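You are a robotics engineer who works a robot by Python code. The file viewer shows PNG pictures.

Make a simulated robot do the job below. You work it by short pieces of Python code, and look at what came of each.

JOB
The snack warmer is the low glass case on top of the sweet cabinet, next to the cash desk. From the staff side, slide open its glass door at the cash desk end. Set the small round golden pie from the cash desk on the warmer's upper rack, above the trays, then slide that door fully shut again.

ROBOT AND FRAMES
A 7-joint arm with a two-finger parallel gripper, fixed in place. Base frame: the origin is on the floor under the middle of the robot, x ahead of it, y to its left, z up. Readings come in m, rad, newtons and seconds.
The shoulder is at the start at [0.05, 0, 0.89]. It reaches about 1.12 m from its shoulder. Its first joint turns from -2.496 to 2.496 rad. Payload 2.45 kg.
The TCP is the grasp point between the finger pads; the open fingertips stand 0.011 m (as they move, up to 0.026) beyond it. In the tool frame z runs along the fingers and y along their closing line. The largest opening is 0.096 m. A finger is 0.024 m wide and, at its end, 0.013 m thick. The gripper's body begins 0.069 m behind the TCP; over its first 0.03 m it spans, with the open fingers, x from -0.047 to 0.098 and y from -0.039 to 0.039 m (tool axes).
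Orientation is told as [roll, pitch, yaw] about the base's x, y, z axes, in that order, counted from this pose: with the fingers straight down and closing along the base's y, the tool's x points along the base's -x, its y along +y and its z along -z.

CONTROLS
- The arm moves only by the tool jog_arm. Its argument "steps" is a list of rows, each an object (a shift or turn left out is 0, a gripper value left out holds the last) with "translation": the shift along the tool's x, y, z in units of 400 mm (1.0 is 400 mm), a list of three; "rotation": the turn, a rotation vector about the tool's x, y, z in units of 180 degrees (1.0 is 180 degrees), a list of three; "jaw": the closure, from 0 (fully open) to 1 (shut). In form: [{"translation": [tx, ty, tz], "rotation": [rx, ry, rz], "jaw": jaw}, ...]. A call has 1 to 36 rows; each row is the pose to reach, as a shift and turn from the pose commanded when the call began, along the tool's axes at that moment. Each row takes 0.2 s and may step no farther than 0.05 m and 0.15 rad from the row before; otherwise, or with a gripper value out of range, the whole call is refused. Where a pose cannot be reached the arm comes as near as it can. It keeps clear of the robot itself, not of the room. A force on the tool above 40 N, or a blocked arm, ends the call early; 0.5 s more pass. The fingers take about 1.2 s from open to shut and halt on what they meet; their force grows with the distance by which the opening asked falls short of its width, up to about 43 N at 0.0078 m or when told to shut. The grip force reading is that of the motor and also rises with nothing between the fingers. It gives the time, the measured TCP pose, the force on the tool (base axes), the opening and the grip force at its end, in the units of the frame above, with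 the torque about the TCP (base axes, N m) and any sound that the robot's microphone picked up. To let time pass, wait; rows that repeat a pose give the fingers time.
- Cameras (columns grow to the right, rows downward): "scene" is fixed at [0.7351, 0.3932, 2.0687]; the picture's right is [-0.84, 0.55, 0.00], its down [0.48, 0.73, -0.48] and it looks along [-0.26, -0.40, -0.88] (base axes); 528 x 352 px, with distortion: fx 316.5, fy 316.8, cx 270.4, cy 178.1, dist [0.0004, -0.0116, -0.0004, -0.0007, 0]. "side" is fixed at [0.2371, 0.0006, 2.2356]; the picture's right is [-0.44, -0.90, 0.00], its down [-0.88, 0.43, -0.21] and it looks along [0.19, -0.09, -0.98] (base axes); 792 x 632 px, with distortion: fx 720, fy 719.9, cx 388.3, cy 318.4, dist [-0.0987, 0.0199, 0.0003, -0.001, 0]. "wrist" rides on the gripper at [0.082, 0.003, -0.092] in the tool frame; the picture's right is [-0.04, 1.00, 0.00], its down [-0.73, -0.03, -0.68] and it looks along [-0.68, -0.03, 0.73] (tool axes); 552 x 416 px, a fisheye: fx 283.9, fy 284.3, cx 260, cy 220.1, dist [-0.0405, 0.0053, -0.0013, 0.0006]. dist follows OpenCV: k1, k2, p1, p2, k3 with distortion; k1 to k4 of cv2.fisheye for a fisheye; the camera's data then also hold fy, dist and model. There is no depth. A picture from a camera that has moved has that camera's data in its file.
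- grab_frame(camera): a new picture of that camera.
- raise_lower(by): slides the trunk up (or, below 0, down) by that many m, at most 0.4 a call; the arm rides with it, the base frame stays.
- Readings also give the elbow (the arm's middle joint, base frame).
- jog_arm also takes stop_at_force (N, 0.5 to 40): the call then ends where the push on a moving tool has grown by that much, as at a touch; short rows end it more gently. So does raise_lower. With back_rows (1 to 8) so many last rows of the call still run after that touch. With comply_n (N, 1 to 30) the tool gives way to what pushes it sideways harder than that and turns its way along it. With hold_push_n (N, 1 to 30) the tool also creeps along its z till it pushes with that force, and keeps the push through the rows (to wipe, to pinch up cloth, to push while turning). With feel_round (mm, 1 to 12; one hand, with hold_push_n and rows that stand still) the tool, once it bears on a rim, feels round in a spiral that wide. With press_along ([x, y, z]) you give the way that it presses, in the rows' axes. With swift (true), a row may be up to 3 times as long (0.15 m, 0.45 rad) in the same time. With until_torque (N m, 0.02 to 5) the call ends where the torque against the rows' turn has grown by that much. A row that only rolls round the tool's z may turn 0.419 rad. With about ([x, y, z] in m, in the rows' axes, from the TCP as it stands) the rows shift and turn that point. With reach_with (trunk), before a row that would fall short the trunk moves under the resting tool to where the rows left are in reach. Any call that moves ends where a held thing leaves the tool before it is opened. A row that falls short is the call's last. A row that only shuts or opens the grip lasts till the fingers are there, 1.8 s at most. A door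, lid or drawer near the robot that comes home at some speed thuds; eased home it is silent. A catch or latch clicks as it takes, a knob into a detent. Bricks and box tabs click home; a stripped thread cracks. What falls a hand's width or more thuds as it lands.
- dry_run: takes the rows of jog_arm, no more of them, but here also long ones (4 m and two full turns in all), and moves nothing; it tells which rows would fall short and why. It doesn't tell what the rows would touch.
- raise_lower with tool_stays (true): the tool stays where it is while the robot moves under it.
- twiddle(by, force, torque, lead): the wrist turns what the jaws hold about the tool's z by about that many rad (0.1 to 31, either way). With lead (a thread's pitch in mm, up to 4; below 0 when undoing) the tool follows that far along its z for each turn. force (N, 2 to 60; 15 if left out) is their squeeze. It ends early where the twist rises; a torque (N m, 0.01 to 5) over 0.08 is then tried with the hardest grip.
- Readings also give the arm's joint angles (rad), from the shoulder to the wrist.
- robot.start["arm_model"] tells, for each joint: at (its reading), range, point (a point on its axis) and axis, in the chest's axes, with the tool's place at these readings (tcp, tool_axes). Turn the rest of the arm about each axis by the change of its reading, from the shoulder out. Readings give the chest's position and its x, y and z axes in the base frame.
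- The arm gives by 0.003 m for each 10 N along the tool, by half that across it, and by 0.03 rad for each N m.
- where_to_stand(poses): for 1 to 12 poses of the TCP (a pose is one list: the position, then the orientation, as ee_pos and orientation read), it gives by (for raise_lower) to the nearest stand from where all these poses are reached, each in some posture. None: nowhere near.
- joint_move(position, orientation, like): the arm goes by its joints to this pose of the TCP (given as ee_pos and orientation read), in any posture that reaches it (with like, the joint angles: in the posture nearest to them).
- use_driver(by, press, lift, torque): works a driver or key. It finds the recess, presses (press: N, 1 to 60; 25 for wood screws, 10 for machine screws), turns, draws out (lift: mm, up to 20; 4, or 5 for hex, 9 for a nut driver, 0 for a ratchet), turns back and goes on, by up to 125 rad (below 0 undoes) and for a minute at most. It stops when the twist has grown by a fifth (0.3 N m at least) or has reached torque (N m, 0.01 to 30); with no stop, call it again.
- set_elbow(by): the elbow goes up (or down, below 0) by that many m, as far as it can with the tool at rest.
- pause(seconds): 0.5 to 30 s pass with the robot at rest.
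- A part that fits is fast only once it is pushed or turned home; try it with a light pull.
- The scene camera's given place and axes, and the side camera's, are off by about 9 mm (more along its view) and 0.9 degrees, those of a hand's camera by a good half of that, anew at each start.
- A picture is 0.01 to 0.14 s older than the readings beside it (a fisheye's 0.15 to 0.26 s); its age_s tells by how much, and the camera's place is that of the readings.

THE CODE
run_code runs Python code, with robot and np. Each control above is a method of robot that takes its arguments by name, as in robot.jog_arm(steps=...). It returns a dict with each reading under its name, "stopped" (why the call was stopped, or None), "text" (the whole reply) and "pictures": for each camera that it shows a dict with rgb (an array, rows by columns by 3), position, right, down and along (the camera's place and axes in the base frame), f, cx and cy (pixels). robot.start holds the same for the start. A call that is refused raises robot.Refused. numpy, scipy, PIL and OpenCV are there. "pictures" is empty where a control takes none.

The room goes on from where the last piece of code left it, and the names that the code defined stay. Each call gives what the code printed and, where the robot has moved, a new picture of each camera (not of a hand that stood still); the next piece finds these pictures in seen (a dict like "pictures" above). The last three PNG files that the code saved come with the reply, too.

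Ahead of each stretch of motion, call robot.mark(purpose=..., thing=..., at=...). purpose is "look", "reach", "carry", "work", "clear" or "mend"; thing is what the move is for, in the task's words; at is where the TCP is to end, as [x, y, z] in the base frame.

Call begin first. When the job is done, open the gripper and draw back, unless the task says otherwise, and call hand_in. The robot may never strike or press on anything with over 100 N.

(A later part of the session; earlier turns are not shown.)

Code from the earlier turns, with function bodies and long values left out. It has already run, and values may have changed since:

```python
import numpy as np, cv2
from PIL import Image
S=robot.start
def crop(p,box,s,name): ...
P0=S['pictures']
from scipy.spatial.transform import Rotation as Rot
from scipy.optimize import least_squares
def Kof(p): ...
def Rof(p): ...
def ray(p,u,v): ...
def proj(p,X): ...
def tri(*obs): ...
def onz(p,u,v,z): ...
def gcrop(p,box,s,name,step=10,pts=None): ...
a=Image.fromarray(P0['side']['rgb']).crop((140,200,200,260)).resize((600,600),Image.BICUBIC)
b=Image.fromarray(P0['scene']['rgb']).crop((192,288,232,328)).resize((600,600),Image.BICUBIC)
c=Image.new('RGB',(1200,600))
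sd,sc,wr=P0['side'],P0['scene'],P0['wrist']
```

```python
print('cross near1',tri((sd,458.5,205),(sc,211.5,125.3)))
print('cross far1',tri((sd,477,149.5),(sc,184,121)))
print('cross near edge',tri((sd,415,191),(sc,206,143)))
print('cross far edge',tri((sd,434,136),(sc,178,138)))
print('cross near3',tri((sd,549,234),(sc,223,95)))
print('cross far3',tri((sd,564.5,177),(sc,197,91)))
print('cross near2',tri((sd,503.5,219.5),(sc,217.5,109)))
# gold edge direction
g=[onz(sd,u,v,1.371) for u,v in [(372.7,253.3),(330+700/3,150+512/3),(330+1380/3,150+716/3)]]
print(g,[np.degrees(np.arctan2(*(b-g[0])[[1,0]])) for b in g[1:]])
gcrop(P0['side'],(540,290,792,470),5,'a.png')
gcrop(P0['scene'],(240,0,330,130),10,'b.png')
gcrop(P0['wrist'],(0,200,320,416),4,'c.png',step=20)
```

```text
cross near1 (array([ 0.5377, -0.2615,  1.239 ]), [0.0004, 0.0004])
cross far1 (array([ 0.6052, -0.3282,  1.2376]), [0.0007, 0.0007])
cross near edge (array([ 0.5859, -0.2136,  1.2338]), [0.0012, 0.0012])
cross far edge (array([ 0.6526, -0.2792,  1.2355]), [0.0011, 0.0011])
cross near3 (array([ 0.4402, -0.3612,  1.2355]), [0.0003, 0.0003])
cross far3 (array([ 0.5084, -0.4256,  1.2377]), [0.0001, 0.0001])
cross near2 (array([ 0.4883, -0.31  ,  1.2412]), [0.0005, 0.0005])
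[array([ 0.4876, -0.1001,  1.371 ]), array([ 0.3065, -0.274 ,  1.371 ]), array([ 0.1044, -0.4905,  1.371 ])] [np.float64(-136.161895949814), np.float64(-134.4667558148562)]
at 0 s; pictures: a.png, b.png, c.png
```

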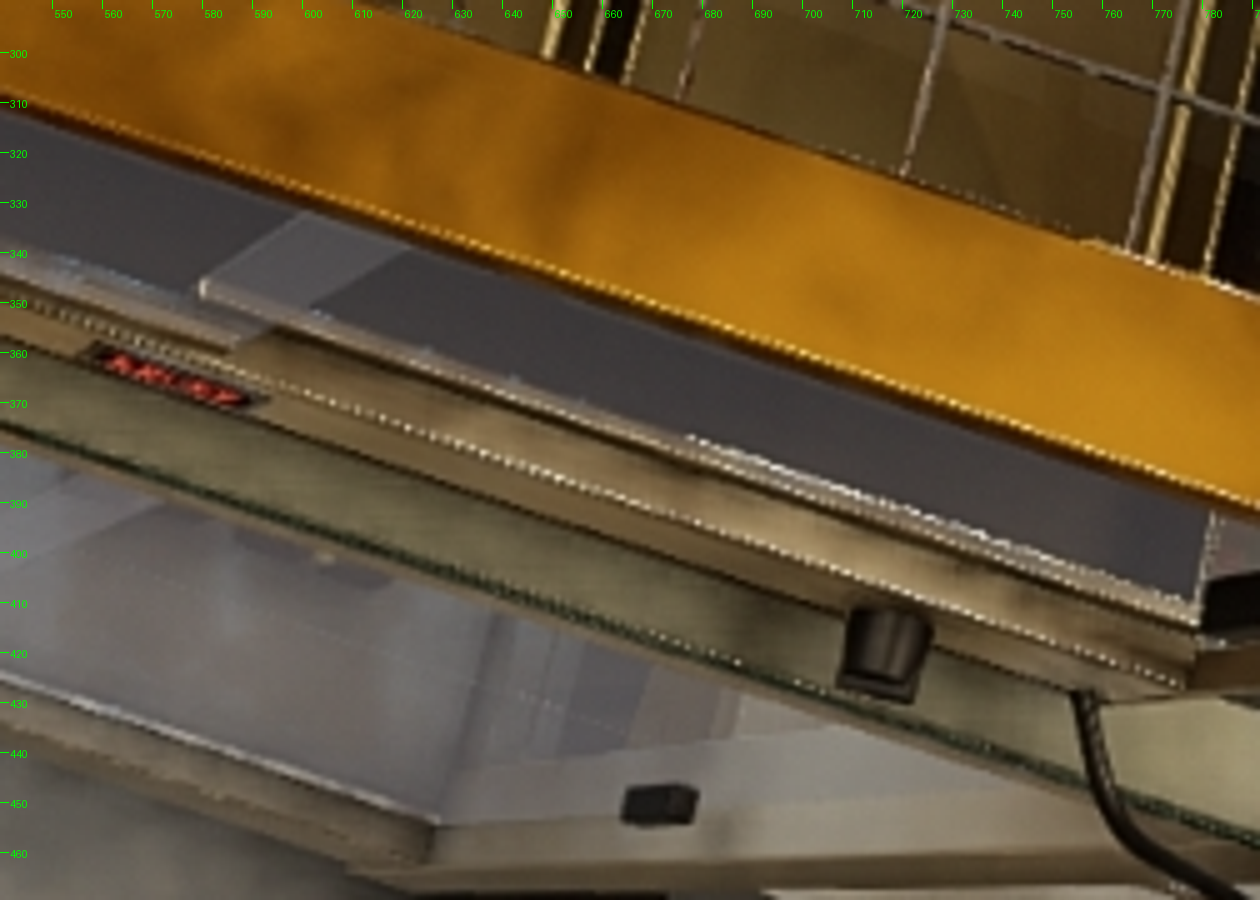

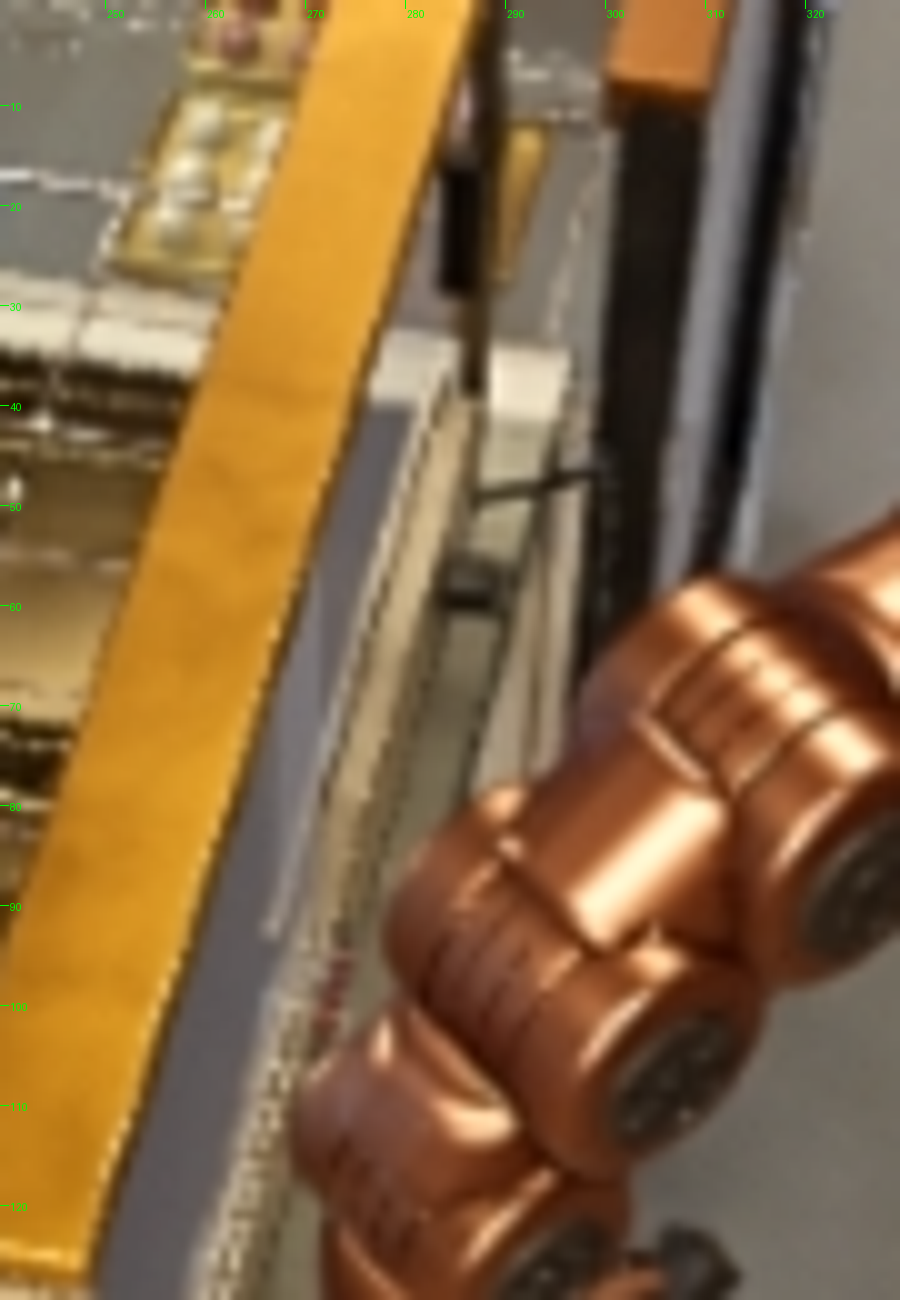

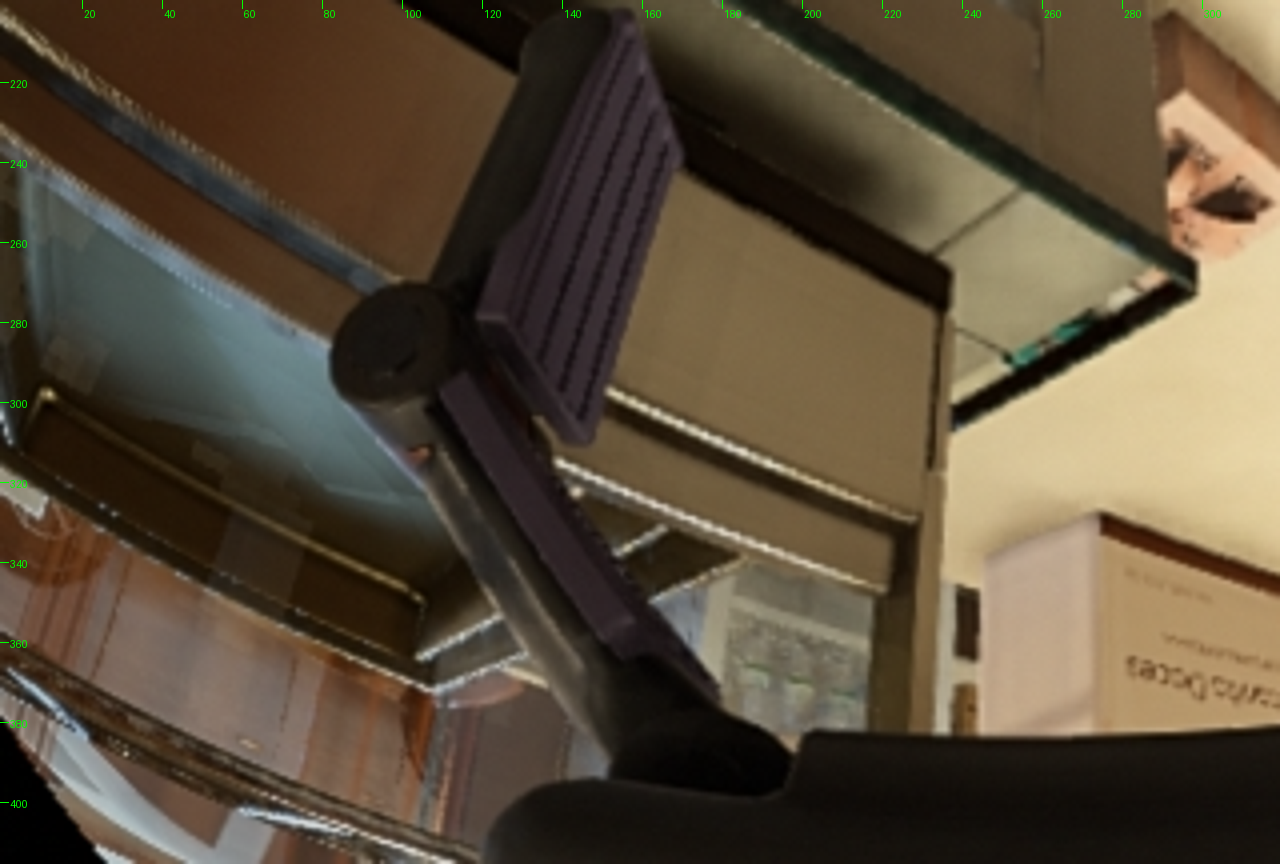

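```python
R0=np.diag([-1.,1,-1])
def Rtool(o): return Rot.from_euler('xyz',o).as_matrix()@R0
def ori_of(R): return Rot.from_matrix(R@R0.T).as_euler('xyz')
tcp=np.array(S['ee_pos']);Rt=Rtool(S['orientation'])
tp=[[0,0,0],[0,.048,0],[0,-.048,0],[.082,.003,-.092]]+[[x,y,z] for x in(-.047,.098) for y in(-.039,.039) for z in(-.069,-.099)]+[[0,0,-.1516],[0,0,-.2116]]
W=tcp+np.array(tp)@Rt.T
print(proj(sc,W).round(1));print(proj(sd,W).round(1))
gcrop(sc,(255,85,335,185),12,'a.png',pts=proj(sc,W))
gcrop(sd,(335,290,475,430),8,'b.png',pts=proj(sd,W))
print(tri((sd,356,379),(sc,309,127)))
ang=np.radians(-44.7); N=np.array([np.cos(ang),np.sin(ang),0]); Sx=np.array([np.sin(ang),-np.cos(ang),0]); O=np.array([.4872,-.0996,0])
def toW(X): X=np.array(X)-O; return np.array([X@Sx,X@N,X[2]]).round(4)
def frW(s,n,z): return O+s*Sx+n*N+np.array([0,0,z])
for nm,ob in dict(handletop=[(sd,398.5,282),(sc,254,134.5)],rearDoorCorner=[(sd,580,348),(sc,266.5,93)],knob=[(sd,717,420),(sc,286,58)],basecorner=[(sd,375.5,303),(sc,252.5,174.5),(wr,236,277)],cab=[(sd,342,309),(sc,256,191.5)],x1=[(sd,458.5,205),(sc,211.5,125.3)],x2=[(sd,503.5,219.5),(sc,217.5,109)],x3=[(sd,549,234),(sc,223,95)],f1=[(sd,477,149.5),(sc,184,121)],bolt=[(sd,374,238),(sc,238,134.5)]).items():
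    X,e=tri(*ob);print(nm,toW(X),e)
def onplane(p,u,v,axis,val):
    o,d=ray(p,u,v);a={'s':Sx,'n':N,'z':np.array([0,0,1.])}[axis];t=(val-(o-O)@a)/(d@a);return toW(o+t*d)
print('rack corner',onplane(sc,233,148.5,'z',1.238))
for uv in[(229.5,126.5),(231,137),(244.5,139.5),(248.5,128),(247.5,166.5),(252.5,174.5)]: print(uv,onplane(sc,*uv,'s',0.0))
for uv in[(251.5,133.5),(256.5,133.5),(256.5,136),(252,146),(257,146)]: print(uv,onplane(sc,*uv,'s',0.031))
print('tcp',toW(tcp),'pie',toW([.8231,.1767,.9404]),'shoulder',toW([.05,0,.89]))
```

```text
[[283.2 160.6]
 [291.2 170.7]
 [275.5 150.9]
 [305.5 134.5]
 [265.3 147.6]
 [265.2 142.3]
 [278.7 164.7]
 [278.9 159.6]
 [301.3 128.1]
 [302.1 122.5]
 [315.2 144. ]
 [316.4 138.6]
 [285.  134. ]
 [285.8 121.3]]
[[387.3 367.1]
 [359.  380.7]
 [415.3 353.5]
 [411.2 411.1]
 [397.1 319.8]
 [397.4 315.4]
 [348.7 343. ]
 [347.6 339.2]
 [442.2 409.5]
 [443.8 407.6]
 [392.9 433.9]
 [393.  432.7]
 [387.1 350.6]
 [387.  342.6]]
(array([ 0.3503, -0.0089,  1.3719]), [0.0054, 0.0054])
handletop [ 0.0364 -0.0042  1.2876] [0.0014, 0.0014]
rearDoorCorner [0.3208 0.0171 1.1696] [0.001, 0.001]
knob [ 0.5635 -0.0158  1.1368] [0.0017, 0.0017]
basecorner [-0.0022 -0.0018  1.0982] [0.0027, 0.0038, 0.0063]
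cab [-0.0522 -0.0228  1.0793] [0.0005, 0.0005]
x1 [0.0796 0.1498 1.239 ] [0.0004, 0.0004]
x2 [0.1488 0.1488 1.2412] [0.0005, 0.0005]
x3 [0.219  0.1506 1.2355] [0.0003, 0.0003]
f1 [0.0795 0.2447 1.2376] [0.0007, 0.0007]
bolt [-0.0091  0.0294  1.3383] [0.0009, 0.0009]
rack corner [0.0053 0.0577 1.238 ]
(229.5, 126.5) [0.     0.0538 1.3566]
(231, 137) [0.     0.055  1.3067]
(244.5, 139.5) [0.     0.014  1.3054]
(248.5, 128) [-0.     -0.0018  1.364 ]
(247.5, 166.5) [0.     0.015  1.1505]
(252.5, 174.5) [0.0000e+00 2.0000e-04 1.1009e+00]
(251.5, 133.5) [3.1000e-02 5.0000e-04 1.2977e+00]
(256.5, 133.5) [ 0.031  -0.0152  1.3019]
(256.5, 136) [ 0.031  -0.0147  1.2892]
(252, 146) [0.031  0.0024 1.2313]
(257, 146) [ 0.031  -0.0142  1.2361]
tcp [ 0.0524 -0.0984  1.1418] pie [-0.4327  0.0444  0.9404] shoulder [ 0.2367 -0.3808  0.89  ]
at 0 s; pictures: a.png, b.png
```

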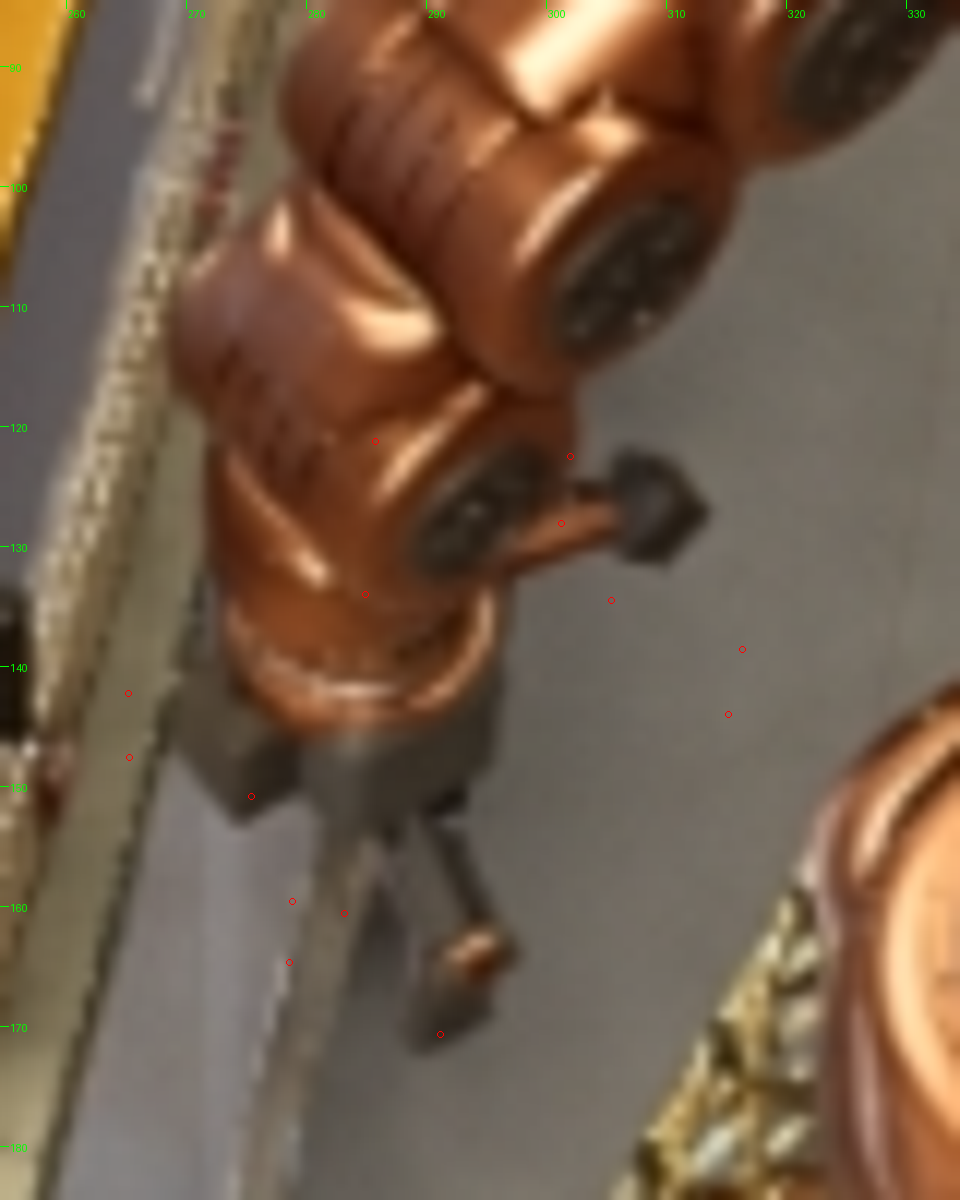

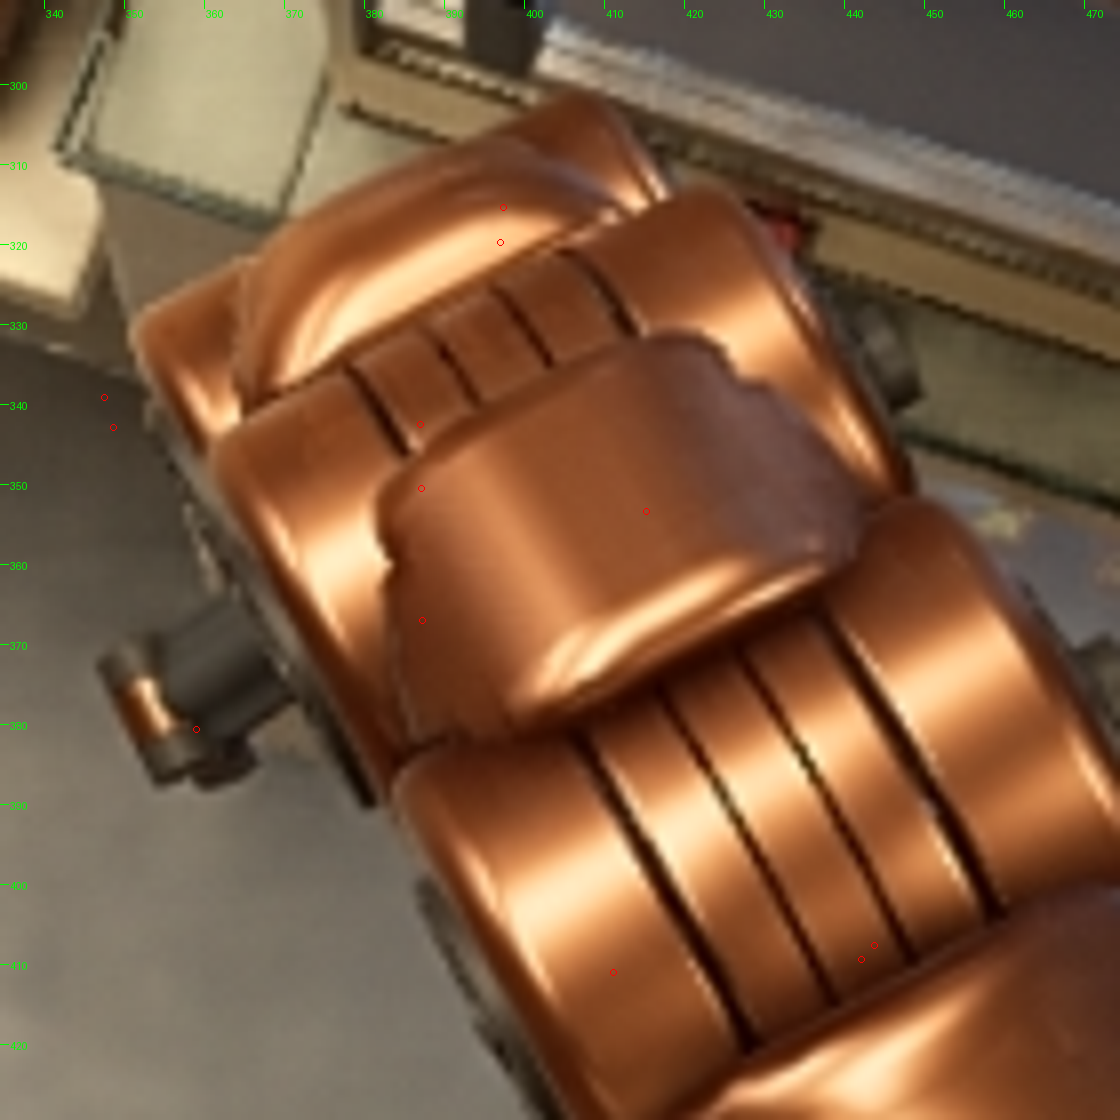

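```python
from scipy.spatial.transform import Slerp
Z=np.array([0,0,1.])
def Rw(pitch=0,yaw=0,roll=0):
    # tool z into the warmer, pitch>0 = fingers down, camera down at roll 0; yaw>0 = turn left (toward the desk)
    a=np.radians(pitch); f=Rot.from_rotvec(Z*np.radians(yaw)).apply(N)
    z=f*np.cos(a)-Z*np.sin(a); x=-Z*np.cos(a)-f*np.sin(a); y=np.cross(z,x)
    return np.c_[x,y,z]@Rot.from_rotvec([0,0,np.radians(roll)]).as_matrix()
cur=dict(p=np.array(S['ee_pos']),R=Rtool(S['orientation']),jaw=0.)
def row(p,R,jaw=None,base=None):
    b=base or cur
    r={'translation':list(map(float,b['R'].T@(p-b['p'])/.4)),'rotation':list(map(float,Rot.from_matrix(b['R'].T@R).as_rotvec()/np.pi))}
    if jaw is not None: r['jaw']=float(jaw)
    return r
def pose(p,R): return list(map(float,p))+list(map(float,ori_of(R)))
H=[frW(.036,-.13,1.26),frW(.036,-.03,1.26),frW(.18,-.03,1.26),frW(.31,-.03,1.26)]
for pt in(0,15,30):
    print(pt,robot.where_to_stand(poses=[pose(p,Rw(pt)) for p in H])['text'])
    print(robot.dry_run(steps=[row(p,Rw(pt)) for p in H])['text'])
print(robot.where_to_stand(poses=[pose(frW(-.433,.044,.93),Rw(15,30))])['text'])
print(robot.where_to_stand(poses=[pose(frW(.149,.14,1.26),Rw(15))])['text'])
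```

```text
code6:18: UserWarning: Gimbal lock detected. Setting third angle to zero since it is not possible to uniquely determine all angles.
  print(pt,robot.where_to_stand(poses=[pose(p,Rw(pt)) for p in H])['text'])
0 by: -0.4
would fall short: row 1, 2, 3, 4 (row 1: joint 4 at its end (1 is at the shoulder); short by 0.022 m and 0.332 rad; the last pose is in reach with the trunk moved by -0.15 m; with reach_with the robot looks for a place from which the rows are in reach)
15 by: -0.4
would fall short: row 3, 4 (row 3: joint 4 at its end (1 is at the shoulder); short by 0.081 m and 0.0 rad; the last pose is in reach with the trunk moved by -0.05 m; with reach_with the robot looks for a place from which the rows are in reach)
30 by: 0.0
would fall short: row 4 (row 4: the arm would meet the robot's body; short by 0.041 m and 0.0 rad; another posture of the arm reaches the last pose; with reach_with the robot looks for a place from which the rows are in reach)
by: 0.0
by: 0.0
at 0 s; pictures: scene, wrist, side
```

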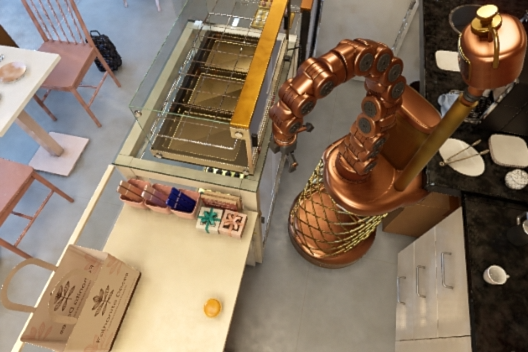

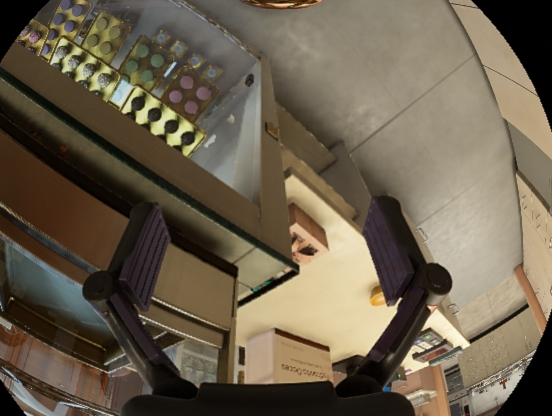

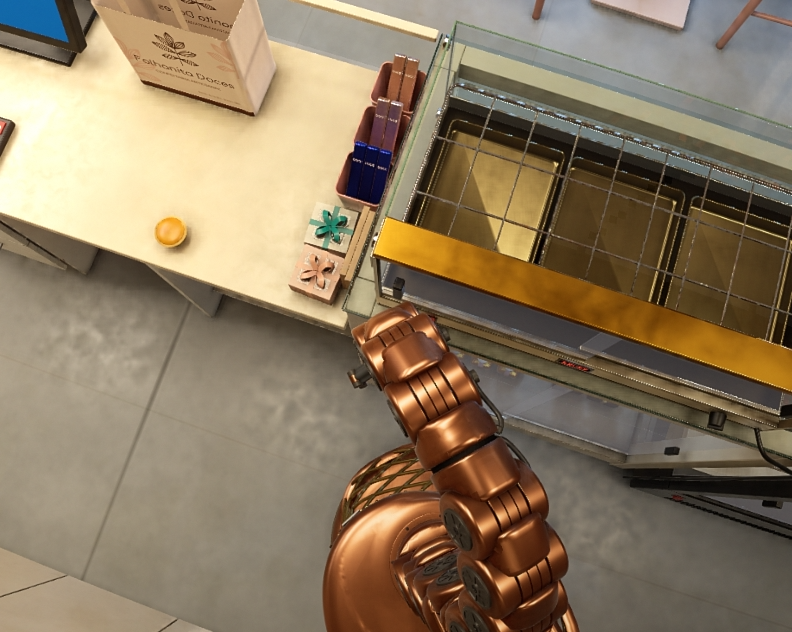

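```python
import warnings; warnings.filterwarnings('ignore')
AM=S['arm_model']; LIM=np.array(AM['range'])
def rx(a): c,s=np.cos(a),np.sin(a); return np.array([[1,0,0],[0,c,-s],[0,s,c]])
def ry(a): c,s=np.cos(a),np.sin(a); return np.array([[c,0,s],[0,1,0],[-s,0,c]])
def rz(a): c,s=np.cos(a),np.sin(a); return np.array([[c,-s,0],[s,c,0],[0,0,1]])
def fk(q,cz=.9742,L=None):
    L=L if L is not None else [.0698,.0705,.0695,.0705,.0696,.0697,.0616,.0698]
    p=np.array([.0504,.0009,cz-.0004]);R=rz(-q[0]);pts=[p.copy()]
    def go(d):
        nonlocal p; p=p+R[:,2]*d; pts.append(p.copy())
    for i in range(3): R=R@ry(q[1]); go(L[0] if i<2 else L[1])
    for i in range(2): R=R@rx(q[2]); go(L[2] if i<1 else L[3])
    for i in range(4): R=R@ry(q[3]); go(L[4] if i<3 else L[5])
    R=R@rz(q[4]); go(L[6])
    for i in range(3): R=R@ry(q[5]); go(L[7] if i<2 else .06)
    R=R@rz(q[6]); go(.1516)
    return p,R,np.array(pts)
q0=np.array(AM['at']); p,R,pts=fk(q0); print(p,R.round(3)); print((pts-[.0004,.0009,.9742]).round(4))
gcrop(sc,(280,0,528,280),4.5,'a.png',step=20,pts=proj(sc,pts))
gcrop(sd,(0,400,640,632),2,'b.png',step=40)
```

```text
[ 0.38038819 -0.06735761  1.14240121] [[-1.    -0.    -0.001]
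 [-0.     1.    -0.   ]
 [ 0.001 -0.    -1.   ]]
[[ 5.000e-02  0.000e+00 -4.000e-04]
 [ 4.760e-02  0.000e+00  6.940e-02]
 [ 4.270e-02  1.000e-04  1.390e-01]
 [ 3.530e-02  1.000e-04  2.091e-01]
 [ 2.790e-02 -1.110e-02  2.773e-01]
 [ 2.070e-02 -3.380e-02  3.437e-01]
 [ 4.300e-02 -5.440e-02  4.063e-01]
 [ 9.060e-02 -6.950e-02  4.548e-01]
 [ 1.549e-01 -7.640e-02  4.804e-01]
 [ 2.246e-01 -7.390e-02  4.784e-01]
 [ 2.861e-01 -7.170e-02  4.766e-01]
 [ 3.458e-01 -6.950e-02  4.406e-01]
 [ 3.801e-01 -6.830e-02  3.798e-01]
 [ 3.801e-01 -6.830e-02  3.198e-01]
 [ 3.800e-01 -6.830e-02  1.682e-01]]
at 0 s; pictures: a.png, b.png
```

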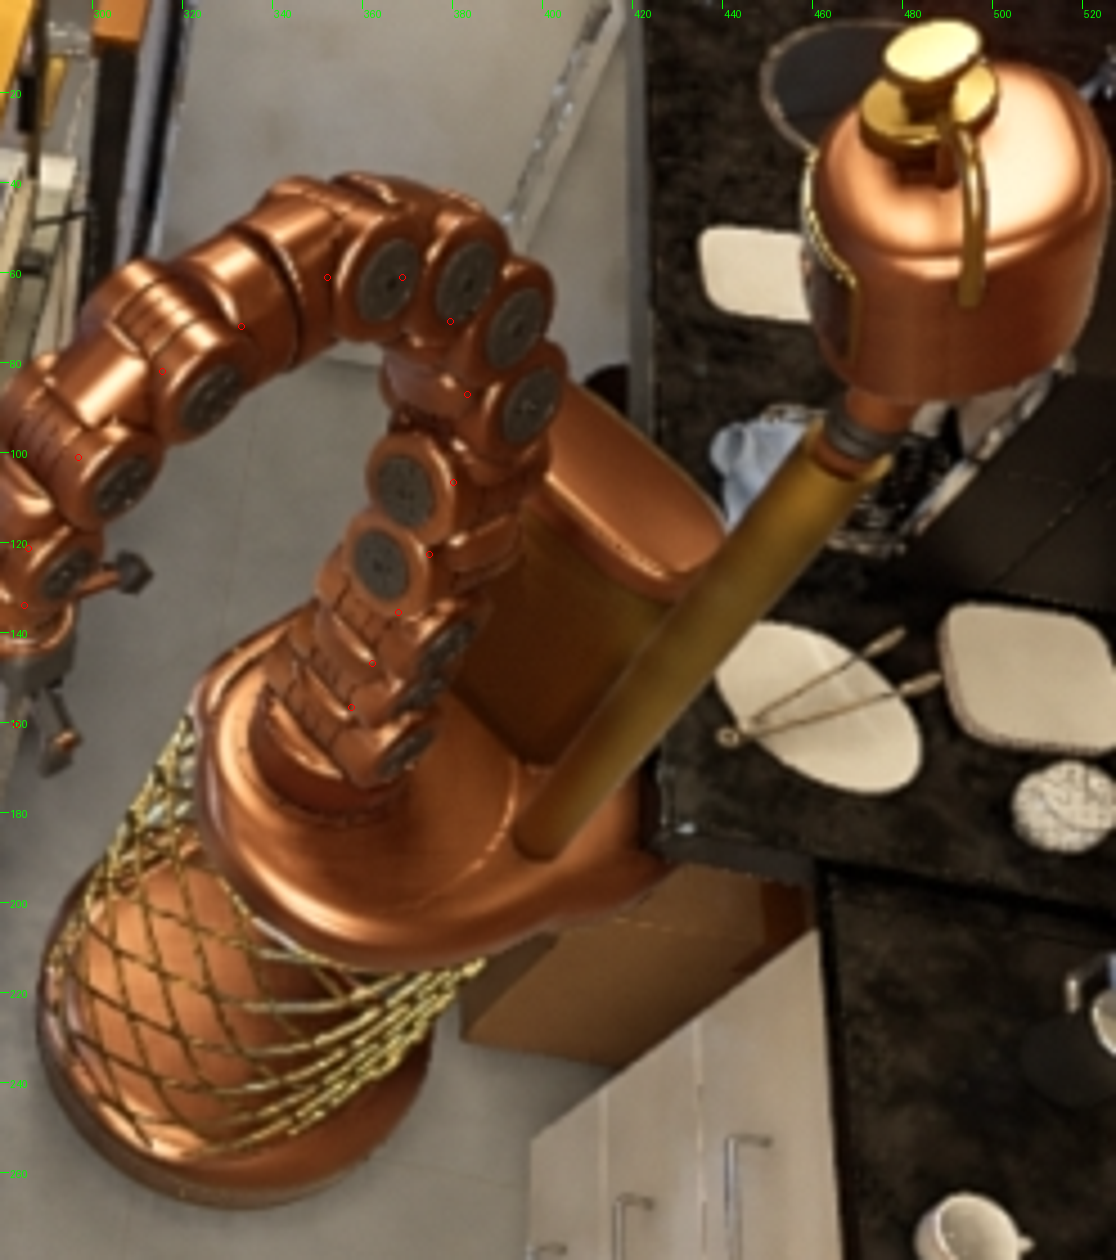

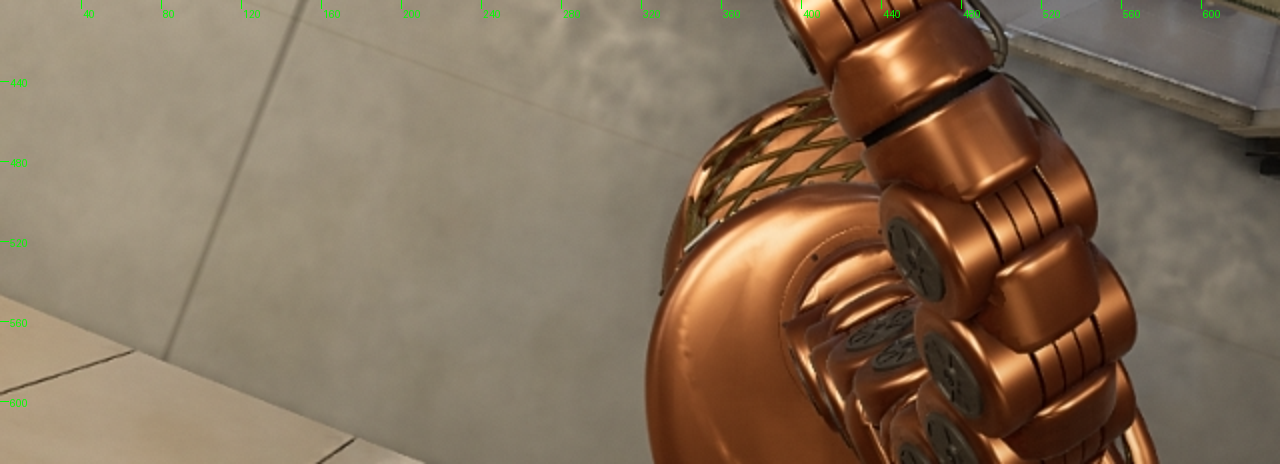

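```python
for uv in[(424,5),(424,100),(427,182),(462,190),(470,300)]: print('counter',uv,onz(sc,*uv,.9),toW(onz(sc,*uv,.9)))
print('floor corner',onz(sc,382,230,0),toW(onz(sc,382,230,0)))
for uv,z in[((400,168),.86),((399,187),.86),((426,190),.8),((426,190),.7),((421,175),.8),((440,118),1.15),((440,118),1.2),((440,118),1.1),((428,130),1.15)]: print('robot',uv,z,onz(sc,*uv,z),toW(onz(sc,*uv,z)))
def ik(p,R,cz,q0,w=.02):
    def f(q):
        a,B,_=fk(q,cz); return np.r_[(a-p)*5,Rot.from_matrix(B@R.T).as_rotvec(),w*(q-q0)*np.array([1,3,2,4,1,3,1])*.1]
    r=least_squares(f,np.clip(q0,LIM[:,0]+1e-4,LIM[:,1]-1e-4),bounds=(LIM[:,0],LIM[:,1]))
    a,B,_=fk(r.x,cz); return r.x,np.linalg.norm(a-p),np.linalg.norm(Rot.from_matrix(B@R.T).as_rotvec())
def follow(path,cz,q,verbose=True):
    out=[]
    for i,(p,R) in enumerate(path):
        c=cz[i] if np.ndim(cz) else cz
        q,e,er=ik(p,R,c,q); out.append((q,e,er))
    return out
def lin(p0,R0_,p1,R1_,n):
    sl=Slerp([0,1],Rot.from_matrix([R0_,R1_])); return [(p0+(p1-p0)*t,sl(t).as_matrix()) for t in np.linspace(0,1,n+1)[1:]]
for pt in(0,10,20):
  for dz in(-.2,-.3,-.4):
    cz=.9742+dz
    path=lin(cur['p'],cur['R'],H[0],Rw(pt),12)+lin(H[0],Rw(pt),H[1],Rw(pt),3)+lin(H[1],Rw(pt),H[3],Rw(pt),9)
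    o=follow(path,cz,q0)
    print(pt,dz,'maxerr',round(max(x[1] for x in o),3),round(max(x[2] for x in o),3))
    for i in(11,14,19,23): 
        pts=np.array([toW(x) for x in fk(o[i][0],cz)[2]]); print('    ',o[i][0].round(2),round(o[i][1],3),'min n',pts[:,1].min().round(2))
```

```text
counter (424, 5) [-1.0536 -0.6363  0.9   ] [ 1.4653 -0.7177  0.9   ]
counter (424, 100) [-0.4848 -0.0984  0.9   ] [ 0.6828 -0.6917  0.9   ]
counter (427, 182) [-0.1573  0.2299  0.9   ] [ 0.2191 -0.6899  0.9   ]
counter (462, 190) [-0.251   0.3362  0.9   ] [ 0.2095 -0.8313  0.9   ]
counter (470, 300) [0.0649 0.6426 0.9   ] [-0.2305 -0.8222  0.9   ]
floor corner [-0.3073  0.1975  0.    ] [ 0.3477 -0.7737  0.    ]
robot (400, 168) 0.86 [-0.1399  0.1086  0.86  ] [ 0.2931 -0.5922  0.86  ]
robot (399, 187) 0.86 [-0.0686  0.1753  0.86  ] [ 0.1955 -0.5884  0.86  ]
robot (426, 190) 0.8 [-0.1994  0.2421  0.8   ] [ 0.2401 -0.7284  0.8   ]
robot (426, 190) 0.7 [-0.2731  0.2302  0.7   ] [ 0.3004 -0.7724  0.7   ]
robot (421, 175) 0.8 [-0.2377  0.1749  0.8   ] [ 0.3148 -0.7083  0.8   ]
robot (440, 118) 1.15 [-0.2081  0.1017  1.15  ] [ 0.346  -0.6358  1.15  ]
robot (440, 118) 1.2 [-0.1568  0.1176  1.2   ] [ 0.2986 -0.6105  1.2   ]
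robot (440, 118) 1.1 [-0.2595  0.0859  1.1   ] [ 0.3934 -0.6612  1.1   ]
robot (428, 130) 1.15 [-0.1291  0.1163  1.15  ] [ 0.28   -0.5899  1.15  ]
0 -0.2 maxerr 0.01 0.077
     [-0.04 -0.22 -0.61  0.46  0.21  0.24  0.67] 0.0 min n -0.59
     [ 0.24 -0.18 -0.49  0.47  0.18  0.15  0.63] 0.0 min n -0.55
     [ 0.53 -0.24 -0.18  0.54 -0.04  0.05  0.31] 0.0 min n -0.59
     [ 1.1  -0.24  0.29  0.53 -0.36  0.07 -0.07] 0.0 min n -0.58
0 -0.3 maxerr 0.036 0.301
     [ 0.38 -0.21 -0.38  0.36  0.12  0.29  0.52] 0.0 min n -0.58
     [ 0.51 -0.15 -0.33  0.35  0.08  0.23  0.51] 0.0 min n -0.52
     [ 0.63 -0.2  -0.09  0.42 -0.1   0.16  0.24] 0.0 min n -0.55
     [ 0.82 -0.2   0.17  0.42 -0.3   0.17 -0.01] 0.0 min n -0.55
0 -0.4 maxerr 0.061 0.52
     [ 1.94 -0.26 -0.04  0.26  1.24  0.48 -0.21] 0.0 min n -0.47
     [ 1.99 -0.24 -0.15  0.24  1.46  0.44 -0.19] 0.0 min n -0.42
     [ 1.95 -0.19 -0.1   0.29  1.41  0.42 -0.55] 0.0 min n -0.42
     [ 1.98 -0.12 -0.03  0.29  1.36  0.43 -0.73] 0.0 min n -0.41
10 -0.2 maxerr 0.011 0.087
     [ 0.11 -0.21 -0.46  0.42  0.14  0.31  0.61] 0.0 min n -0.59
     [ 0.32 -0.16 -0.37  0.42  0.1   0.23  0.57] 0.0 min n -0.54
     [ 0.56 -0.22 -0.11  0.49 -0.11  0.16  0.28] 0.0 min n -0.57
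     [ 0.94 -0.22  0.22  0.48 -0.35  0.17 -0.01] 0.0 min n -0.57
10 -0.3 maxerr 0.037 0.311
     [ 0.46 -0.18 -0.3   0.29  0.1   0.39  0.46] 0.0 min n -0.55
     [ 0.55 -0.12 -0.26  0.29  0.06  0.33  0.45] 0.0 min n -0.5
     [ 0.63 -0.17 -0.06  0.36 -0.09  0.28  0.19] 0.0 min n -0.53
     [ 0.75 -0.17  0.13  0.35 -0.26  0.28 -0.03] 0.0 min n -0.53
10 -0.4 maxerr 0.062 0.531
     [ 2.46 -0.    0.08 -0.14  1.85  0.6   0.61] 0.0 min n -0.44
     [ 2.46 -0.02 -0.02 -0.13  1.73  0.54  0.56] 0.0 min n -0.38
     [ 2.46  0.1  -0.05 -0.21  1.68  0.54  0.51] 0.0 min n -0.39
     [ 2.46  0.16 -0.06 -0.21  1.64  0.54  0.33] 0.0 min n -0.39
20 -0.2 maxerr 0.012 0.098
     [ 0.21 -0.19 -0.36  0.37  0.08  0.39  0.57] 0.0 min n -0.56
     [ 0.36 -0.13 -0.28  0.36  0.03  0.32  0.53] 0.0 min n -0.51
     [ 0.54 -0.19 -0.07  0.43 -0.16  0.27  0.27] 0.0 min n -0.54
     [ 0.79 -0.2   0.17  0.42 -0.37  0.28  0.04] 0.0 min n -0.55
20 -0.3 maxerr 0.038 0.322
     [ 0.53 -0.13 -0.24  0.22  0.11  0.49  0.42] 0.0 min n -0.52
     [ 0.6  -0.08 -0.22  0.21  0.08  0.45  0.4 ] 0.0 min n -0.46
     [ 0.66 -0.13 -0.05  0.28 -0.05  0.39  0.14] 0.0 min n -0.49
     [ 0.74 -0.13  0.1   0.28 -0.19  0.4  -0.07] 0.0 min n -0.49
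20 -0.4 maxerr 0.064 0.542
     [ 2.41 -0.1   0.07  0.02  1.71  0.66  0.26] 0.006 min n -0.43
     [ 2.46 -0.1  -0.02  0.02  1.76  0.59  0.24] 0.009 min n -0.38
     [ 2.45 -0.03 -0.04  0.02  1.68  0.61  0.03] 0.0 min n -0.38
     [ 1.9   0.06 -0.01 -0.03  1.1   0.63 -0.05] 0.0 min n -0.38
at 0 s; pictures: none, as the robot has not moved
```

```python
print('desk edge',[onplane(sd,u,v,'z',.91) for u,v in[(0,213),(150,261),(343,328)]])
print('desk corner',toW(tri((sd,347,313),(sc,257.5,212))[0]), 'gift',toW(tri((sd,290,283),(sc,242,238))[0]))
for dz in(.25,.3,.35,.4):
  for pt in(10,20):
    u=np.array([0,0,dz])
    seq=[(frW(.036,-.12,1.26),Rw(30)),(frW(.036,-.12,1.26)+u*.5,Rw(30)),(frW(.036,-.12,1.26)+u,Rw(30)),(frW(.036,-.03,1.26)+u,Rw(pt)),(frW(.12,-.03,1.26)+u,Rw(pt)),(frW(.2,-.03,1.26)+u,Rw(pt)),(frW(.29,-.03,1.26)+u,Rw(pt)),(frW(.29,-.06,1.26)+u,Rw(pt)),
      (frW(0,-.1,1.2)+u,Rw(20,15)),(frW(-.4,-.07,.99)+u,Rw(12,10)),(frW(-.43,.03,.935)+u,Rw(12,10)),(frW(-.4,-.07,1.1)+u,Rw(12,10)),(frW(-.05,-.09,1.25)+u,Rw(12,10)),(frW(.149,-.07,1.27)+u,Rw(12)),(frW(.149,.04,1.27)+u,Rw(12)),(frW(.149,.135,1.26)+u,Rw(12))]
    print(dz,pt,robot.dry_run(steps=[row(p,R) for p,R in seq])['text'])
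```

```text
desk edge [array([-0.7929, -0.0222,  0.91  ]), array([-0.46  , -0.0181,  0.91  ]), array([-0.0611, -0.0231,  0.91  ])]
desk corner [-0.0627 -0.0116  0.928 ] gift [-0.1805  0.0138  0.9371]
0.25 10 would fall short: row 7, 9 (row 7: the arm would meet the robot's body; short by 0.021 m and 0.0 rad; another posture of the arm reaches the last pose; with reach_with the robot looks for a place from which the rows are in reach)
0.25 20 every row is in reach
0.3 10 every row is in reach
0.3 20 every row is in reach
0.35 10 would fall short: row 3, 12 (row 3: joint 6 at its end (1 is at the shoulder); short by 0.024 m and 0.017 rad; another posture of the arm reaches the last pose; with reach_with the robot looks for a place from which the rows are in reach)
0.35 20 would fall short: row 3, 12, 13 (row 3: joint 6 at its end (1 is at the shoulder); short by 0.024 m and 0.017 rad; another posture of the arm reaches the last pose; with reach_with the robot looks for a place from which the rows are in reach)
0.4 10 would fall short: row 3, 4, 12, 13, 16 (row 3: joint 6 at its end (1 is at the shoulder); short by 0.077 m and 0.0 rad; the last pose is in reach with the trunk moved by 0.05 m; with reach_with the robot looks for a place from which the rows are in reach)
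0.4 20 would fall short: row 3, 4, 5, 6, 12, 13 (row 3: joint 6 at its end (1 is at the shoulder); short by 0.077 m and 0.0 rad; the last pose is in reach with the trunk moved by 0.05 m; with reach_with the robot looks for a place from which the rows are in reach)
at 0 s; pictures: scene, wrist, side
```

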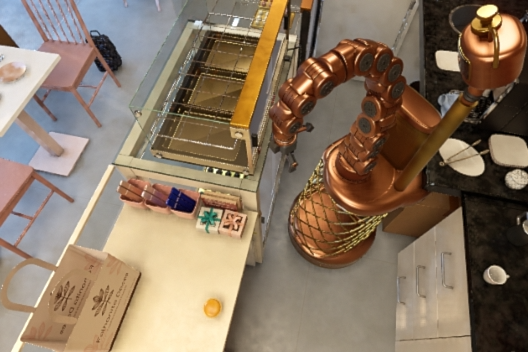

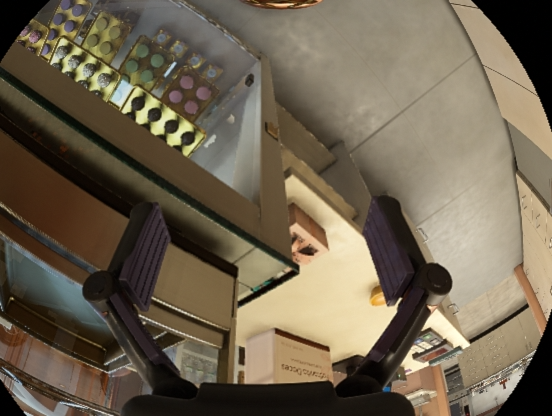

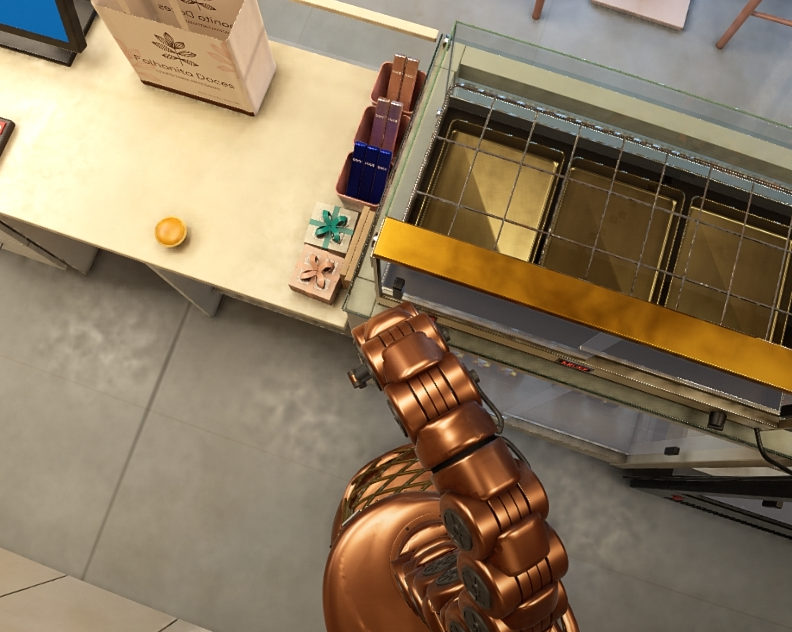

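```python
from scipy.interpolate import PchipInterpolator
LOG=[]
def mkpath(wps,vmax=.04,wmax=.12,ease=True,n=None):
    # wps: [(p,R,jaw)], smooth path from the commanded pose
    Ps=[cur['p']]+[w[0] for w in wps]; Rs=[cur['R']]+[w[1] for w in wps]; Js=[cur['jaw']]+[w[2] for w in wps]
    d=[max(np.linalg.norm(Ps[i+1]-Ps[i])/vmax,np.linalg.norm(Rot.from_matrix(Rs[i].T@Rs[i+1]).as_rotvec())/wmax,1e-3) for i in range(len(wps))]
    T=np.r_[0,np.cumsum(d)]
    PW=np.array([[ (p-O)@Sx,(p-O)@N,p[2]] for p in Ps]); fp=PchipInterpolator(T,PW)
    rv=np.array([Rot.from_matrix(Rs[0].T@R).as_rotvec() for R in Rs]); fr=PchipInterpolator(T,rv)
    n=n or max(2,int(np.ceil(T[-1]+(2 if ease else 0))))
    v=np.ones(n)
    if ease and n>=5: v[0]=v[-1]=.35; v[1]=v[-2]=.75
    ts=np.cumsum(v)/v.sum()*T[-1]; ts[-1]=T[-1]
    return [(frW(*fp(t)),Rs[0]@Rot.from_rotvec(fr(t)).as_matrix(),float(np.interp(t,T,Js))) for t in ts]
def rows_of(path): return [row(p,R,j) for p,R,j in path]
def show(r):
    print('stopped',r['stopped'],'| W',toW(r['ee_pos']),'F',r['force'],'M',r['moment'],'w',r['grip_width'],'gf',r['grasp_force'],'q',r['joint angles'],'chest',r['chest position'],'t',r['t'])
    for k in r:
        if 'sound' in k or 'heard' in k: print(k,r[k])
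def run(path,**kw):
    r=robot.jog_arm(steps=rows_of(path),**kw); LOG.append(r); show(r)
    p,R,j=path[-1]
    if r['stopped'] or np.linalg.norm(np.array(r['ee_pos'])-p)>.006:
        print(r['text']); cur.update(p=np.array(r['ee_pos']),R=Rtool(r['orientation']),jaw=j)
    else: cur.update(p=p,R=R,jaw=j)
    return r
tgt=frW(.036,-.115,1.26)
path=mkpath([(tgt,Rw(28),.55)])
d=robot.dry_run(steps=rows_of(path))['text'];print(len(path),d)
if 'every row' in d:
    robot.mark(purpose='reach',thing="handle of the warmer's glass door",at=list(map(float,frW(.036,-.03,1.26))))
    r=run(path); PA=r['pictures']
```

```text
13 every row is in reach
stopped None | W [ 0.0359 -0.1145  1.262 ] F [0.3, -0.4, 0.2] M [-0.02, 0.01, 0.01] w 0.0429 gf 0.2 q [-0.56, -0.155, -0.326, 0.56, -0.464, 0.328, 1.339] chest [0.0004, 0.0009, 0.9745] t 5.0
at 5 s; pictures: scene, wrist, side
```

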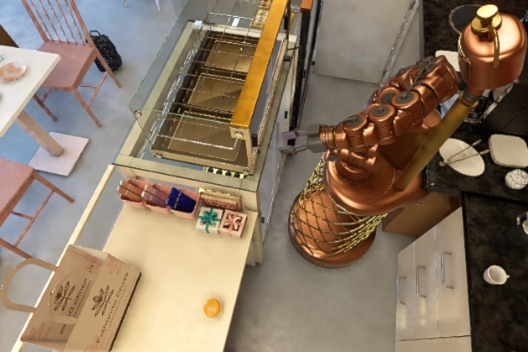

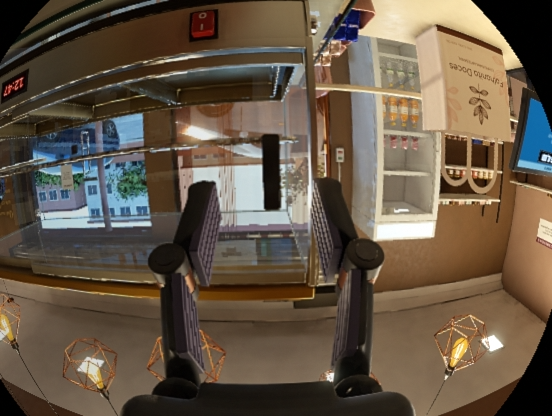

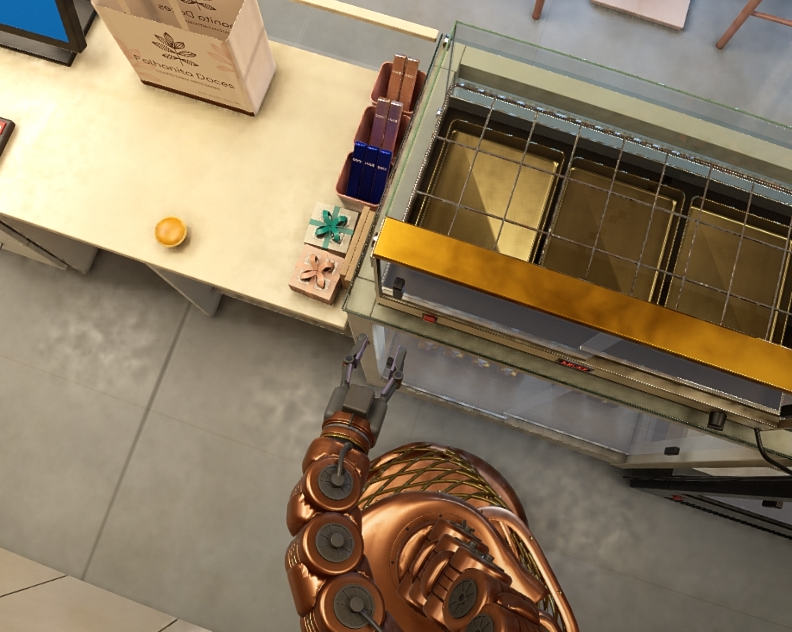

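```python
PA=dict(seen); rA=r
wa=PA['wrist']; print({k:v for k,v in wa.items() if k!='rgb'}); print(toW(wa['position']))
gcrop(wa,(130,0,360,320),4,'a.png',step=20)
tcp=np.array(r['ee_pos']);Rt=Rtool(r['orientation'])
tp=[[0,0,0],[0,.0215,0],[0,-.0215,0],[0,.0215,.025],[0,-.0215,.025],[.082,.003,-.092]]+[[x,y,z] for x in(-.047,) for y in(-.039,.039) for z in(-.069,-.099)]+[[0,0,-.1516],[0,0,-.2116]]
Wp=tcp+np.array(tp)@Rt.T
gcrop(PA['side'],(290,260,450,520),5,'b.png',pts=proj(sd,Wp))
gcrop(PA['scene'],(240,105,380,175),9,'c.png',pts=proj(sc,Wp))
```

```text
{'position': array([0.2967, 0.0432, 1.2304]), 'right': array([0.7169, 0.6963, 0.0359]), 'down': array([-0.2026,  0.159 ,  0.9663]), 'along': array([ 0.6671, -0.7   ,  0.255 ]), 'f': 283.9, 'cx': 260.0, 'cy': 220.1, 'fy': 284.3, 'dist': array([-0.0405,  0.0053, -0.0013,  0.0006]), 'model': 'fisheye', 'age_s': 0.246}
[ 0.0325 -0.2359  1.2304]
at 5 s; pictures: a.png, b.png, c.png
```

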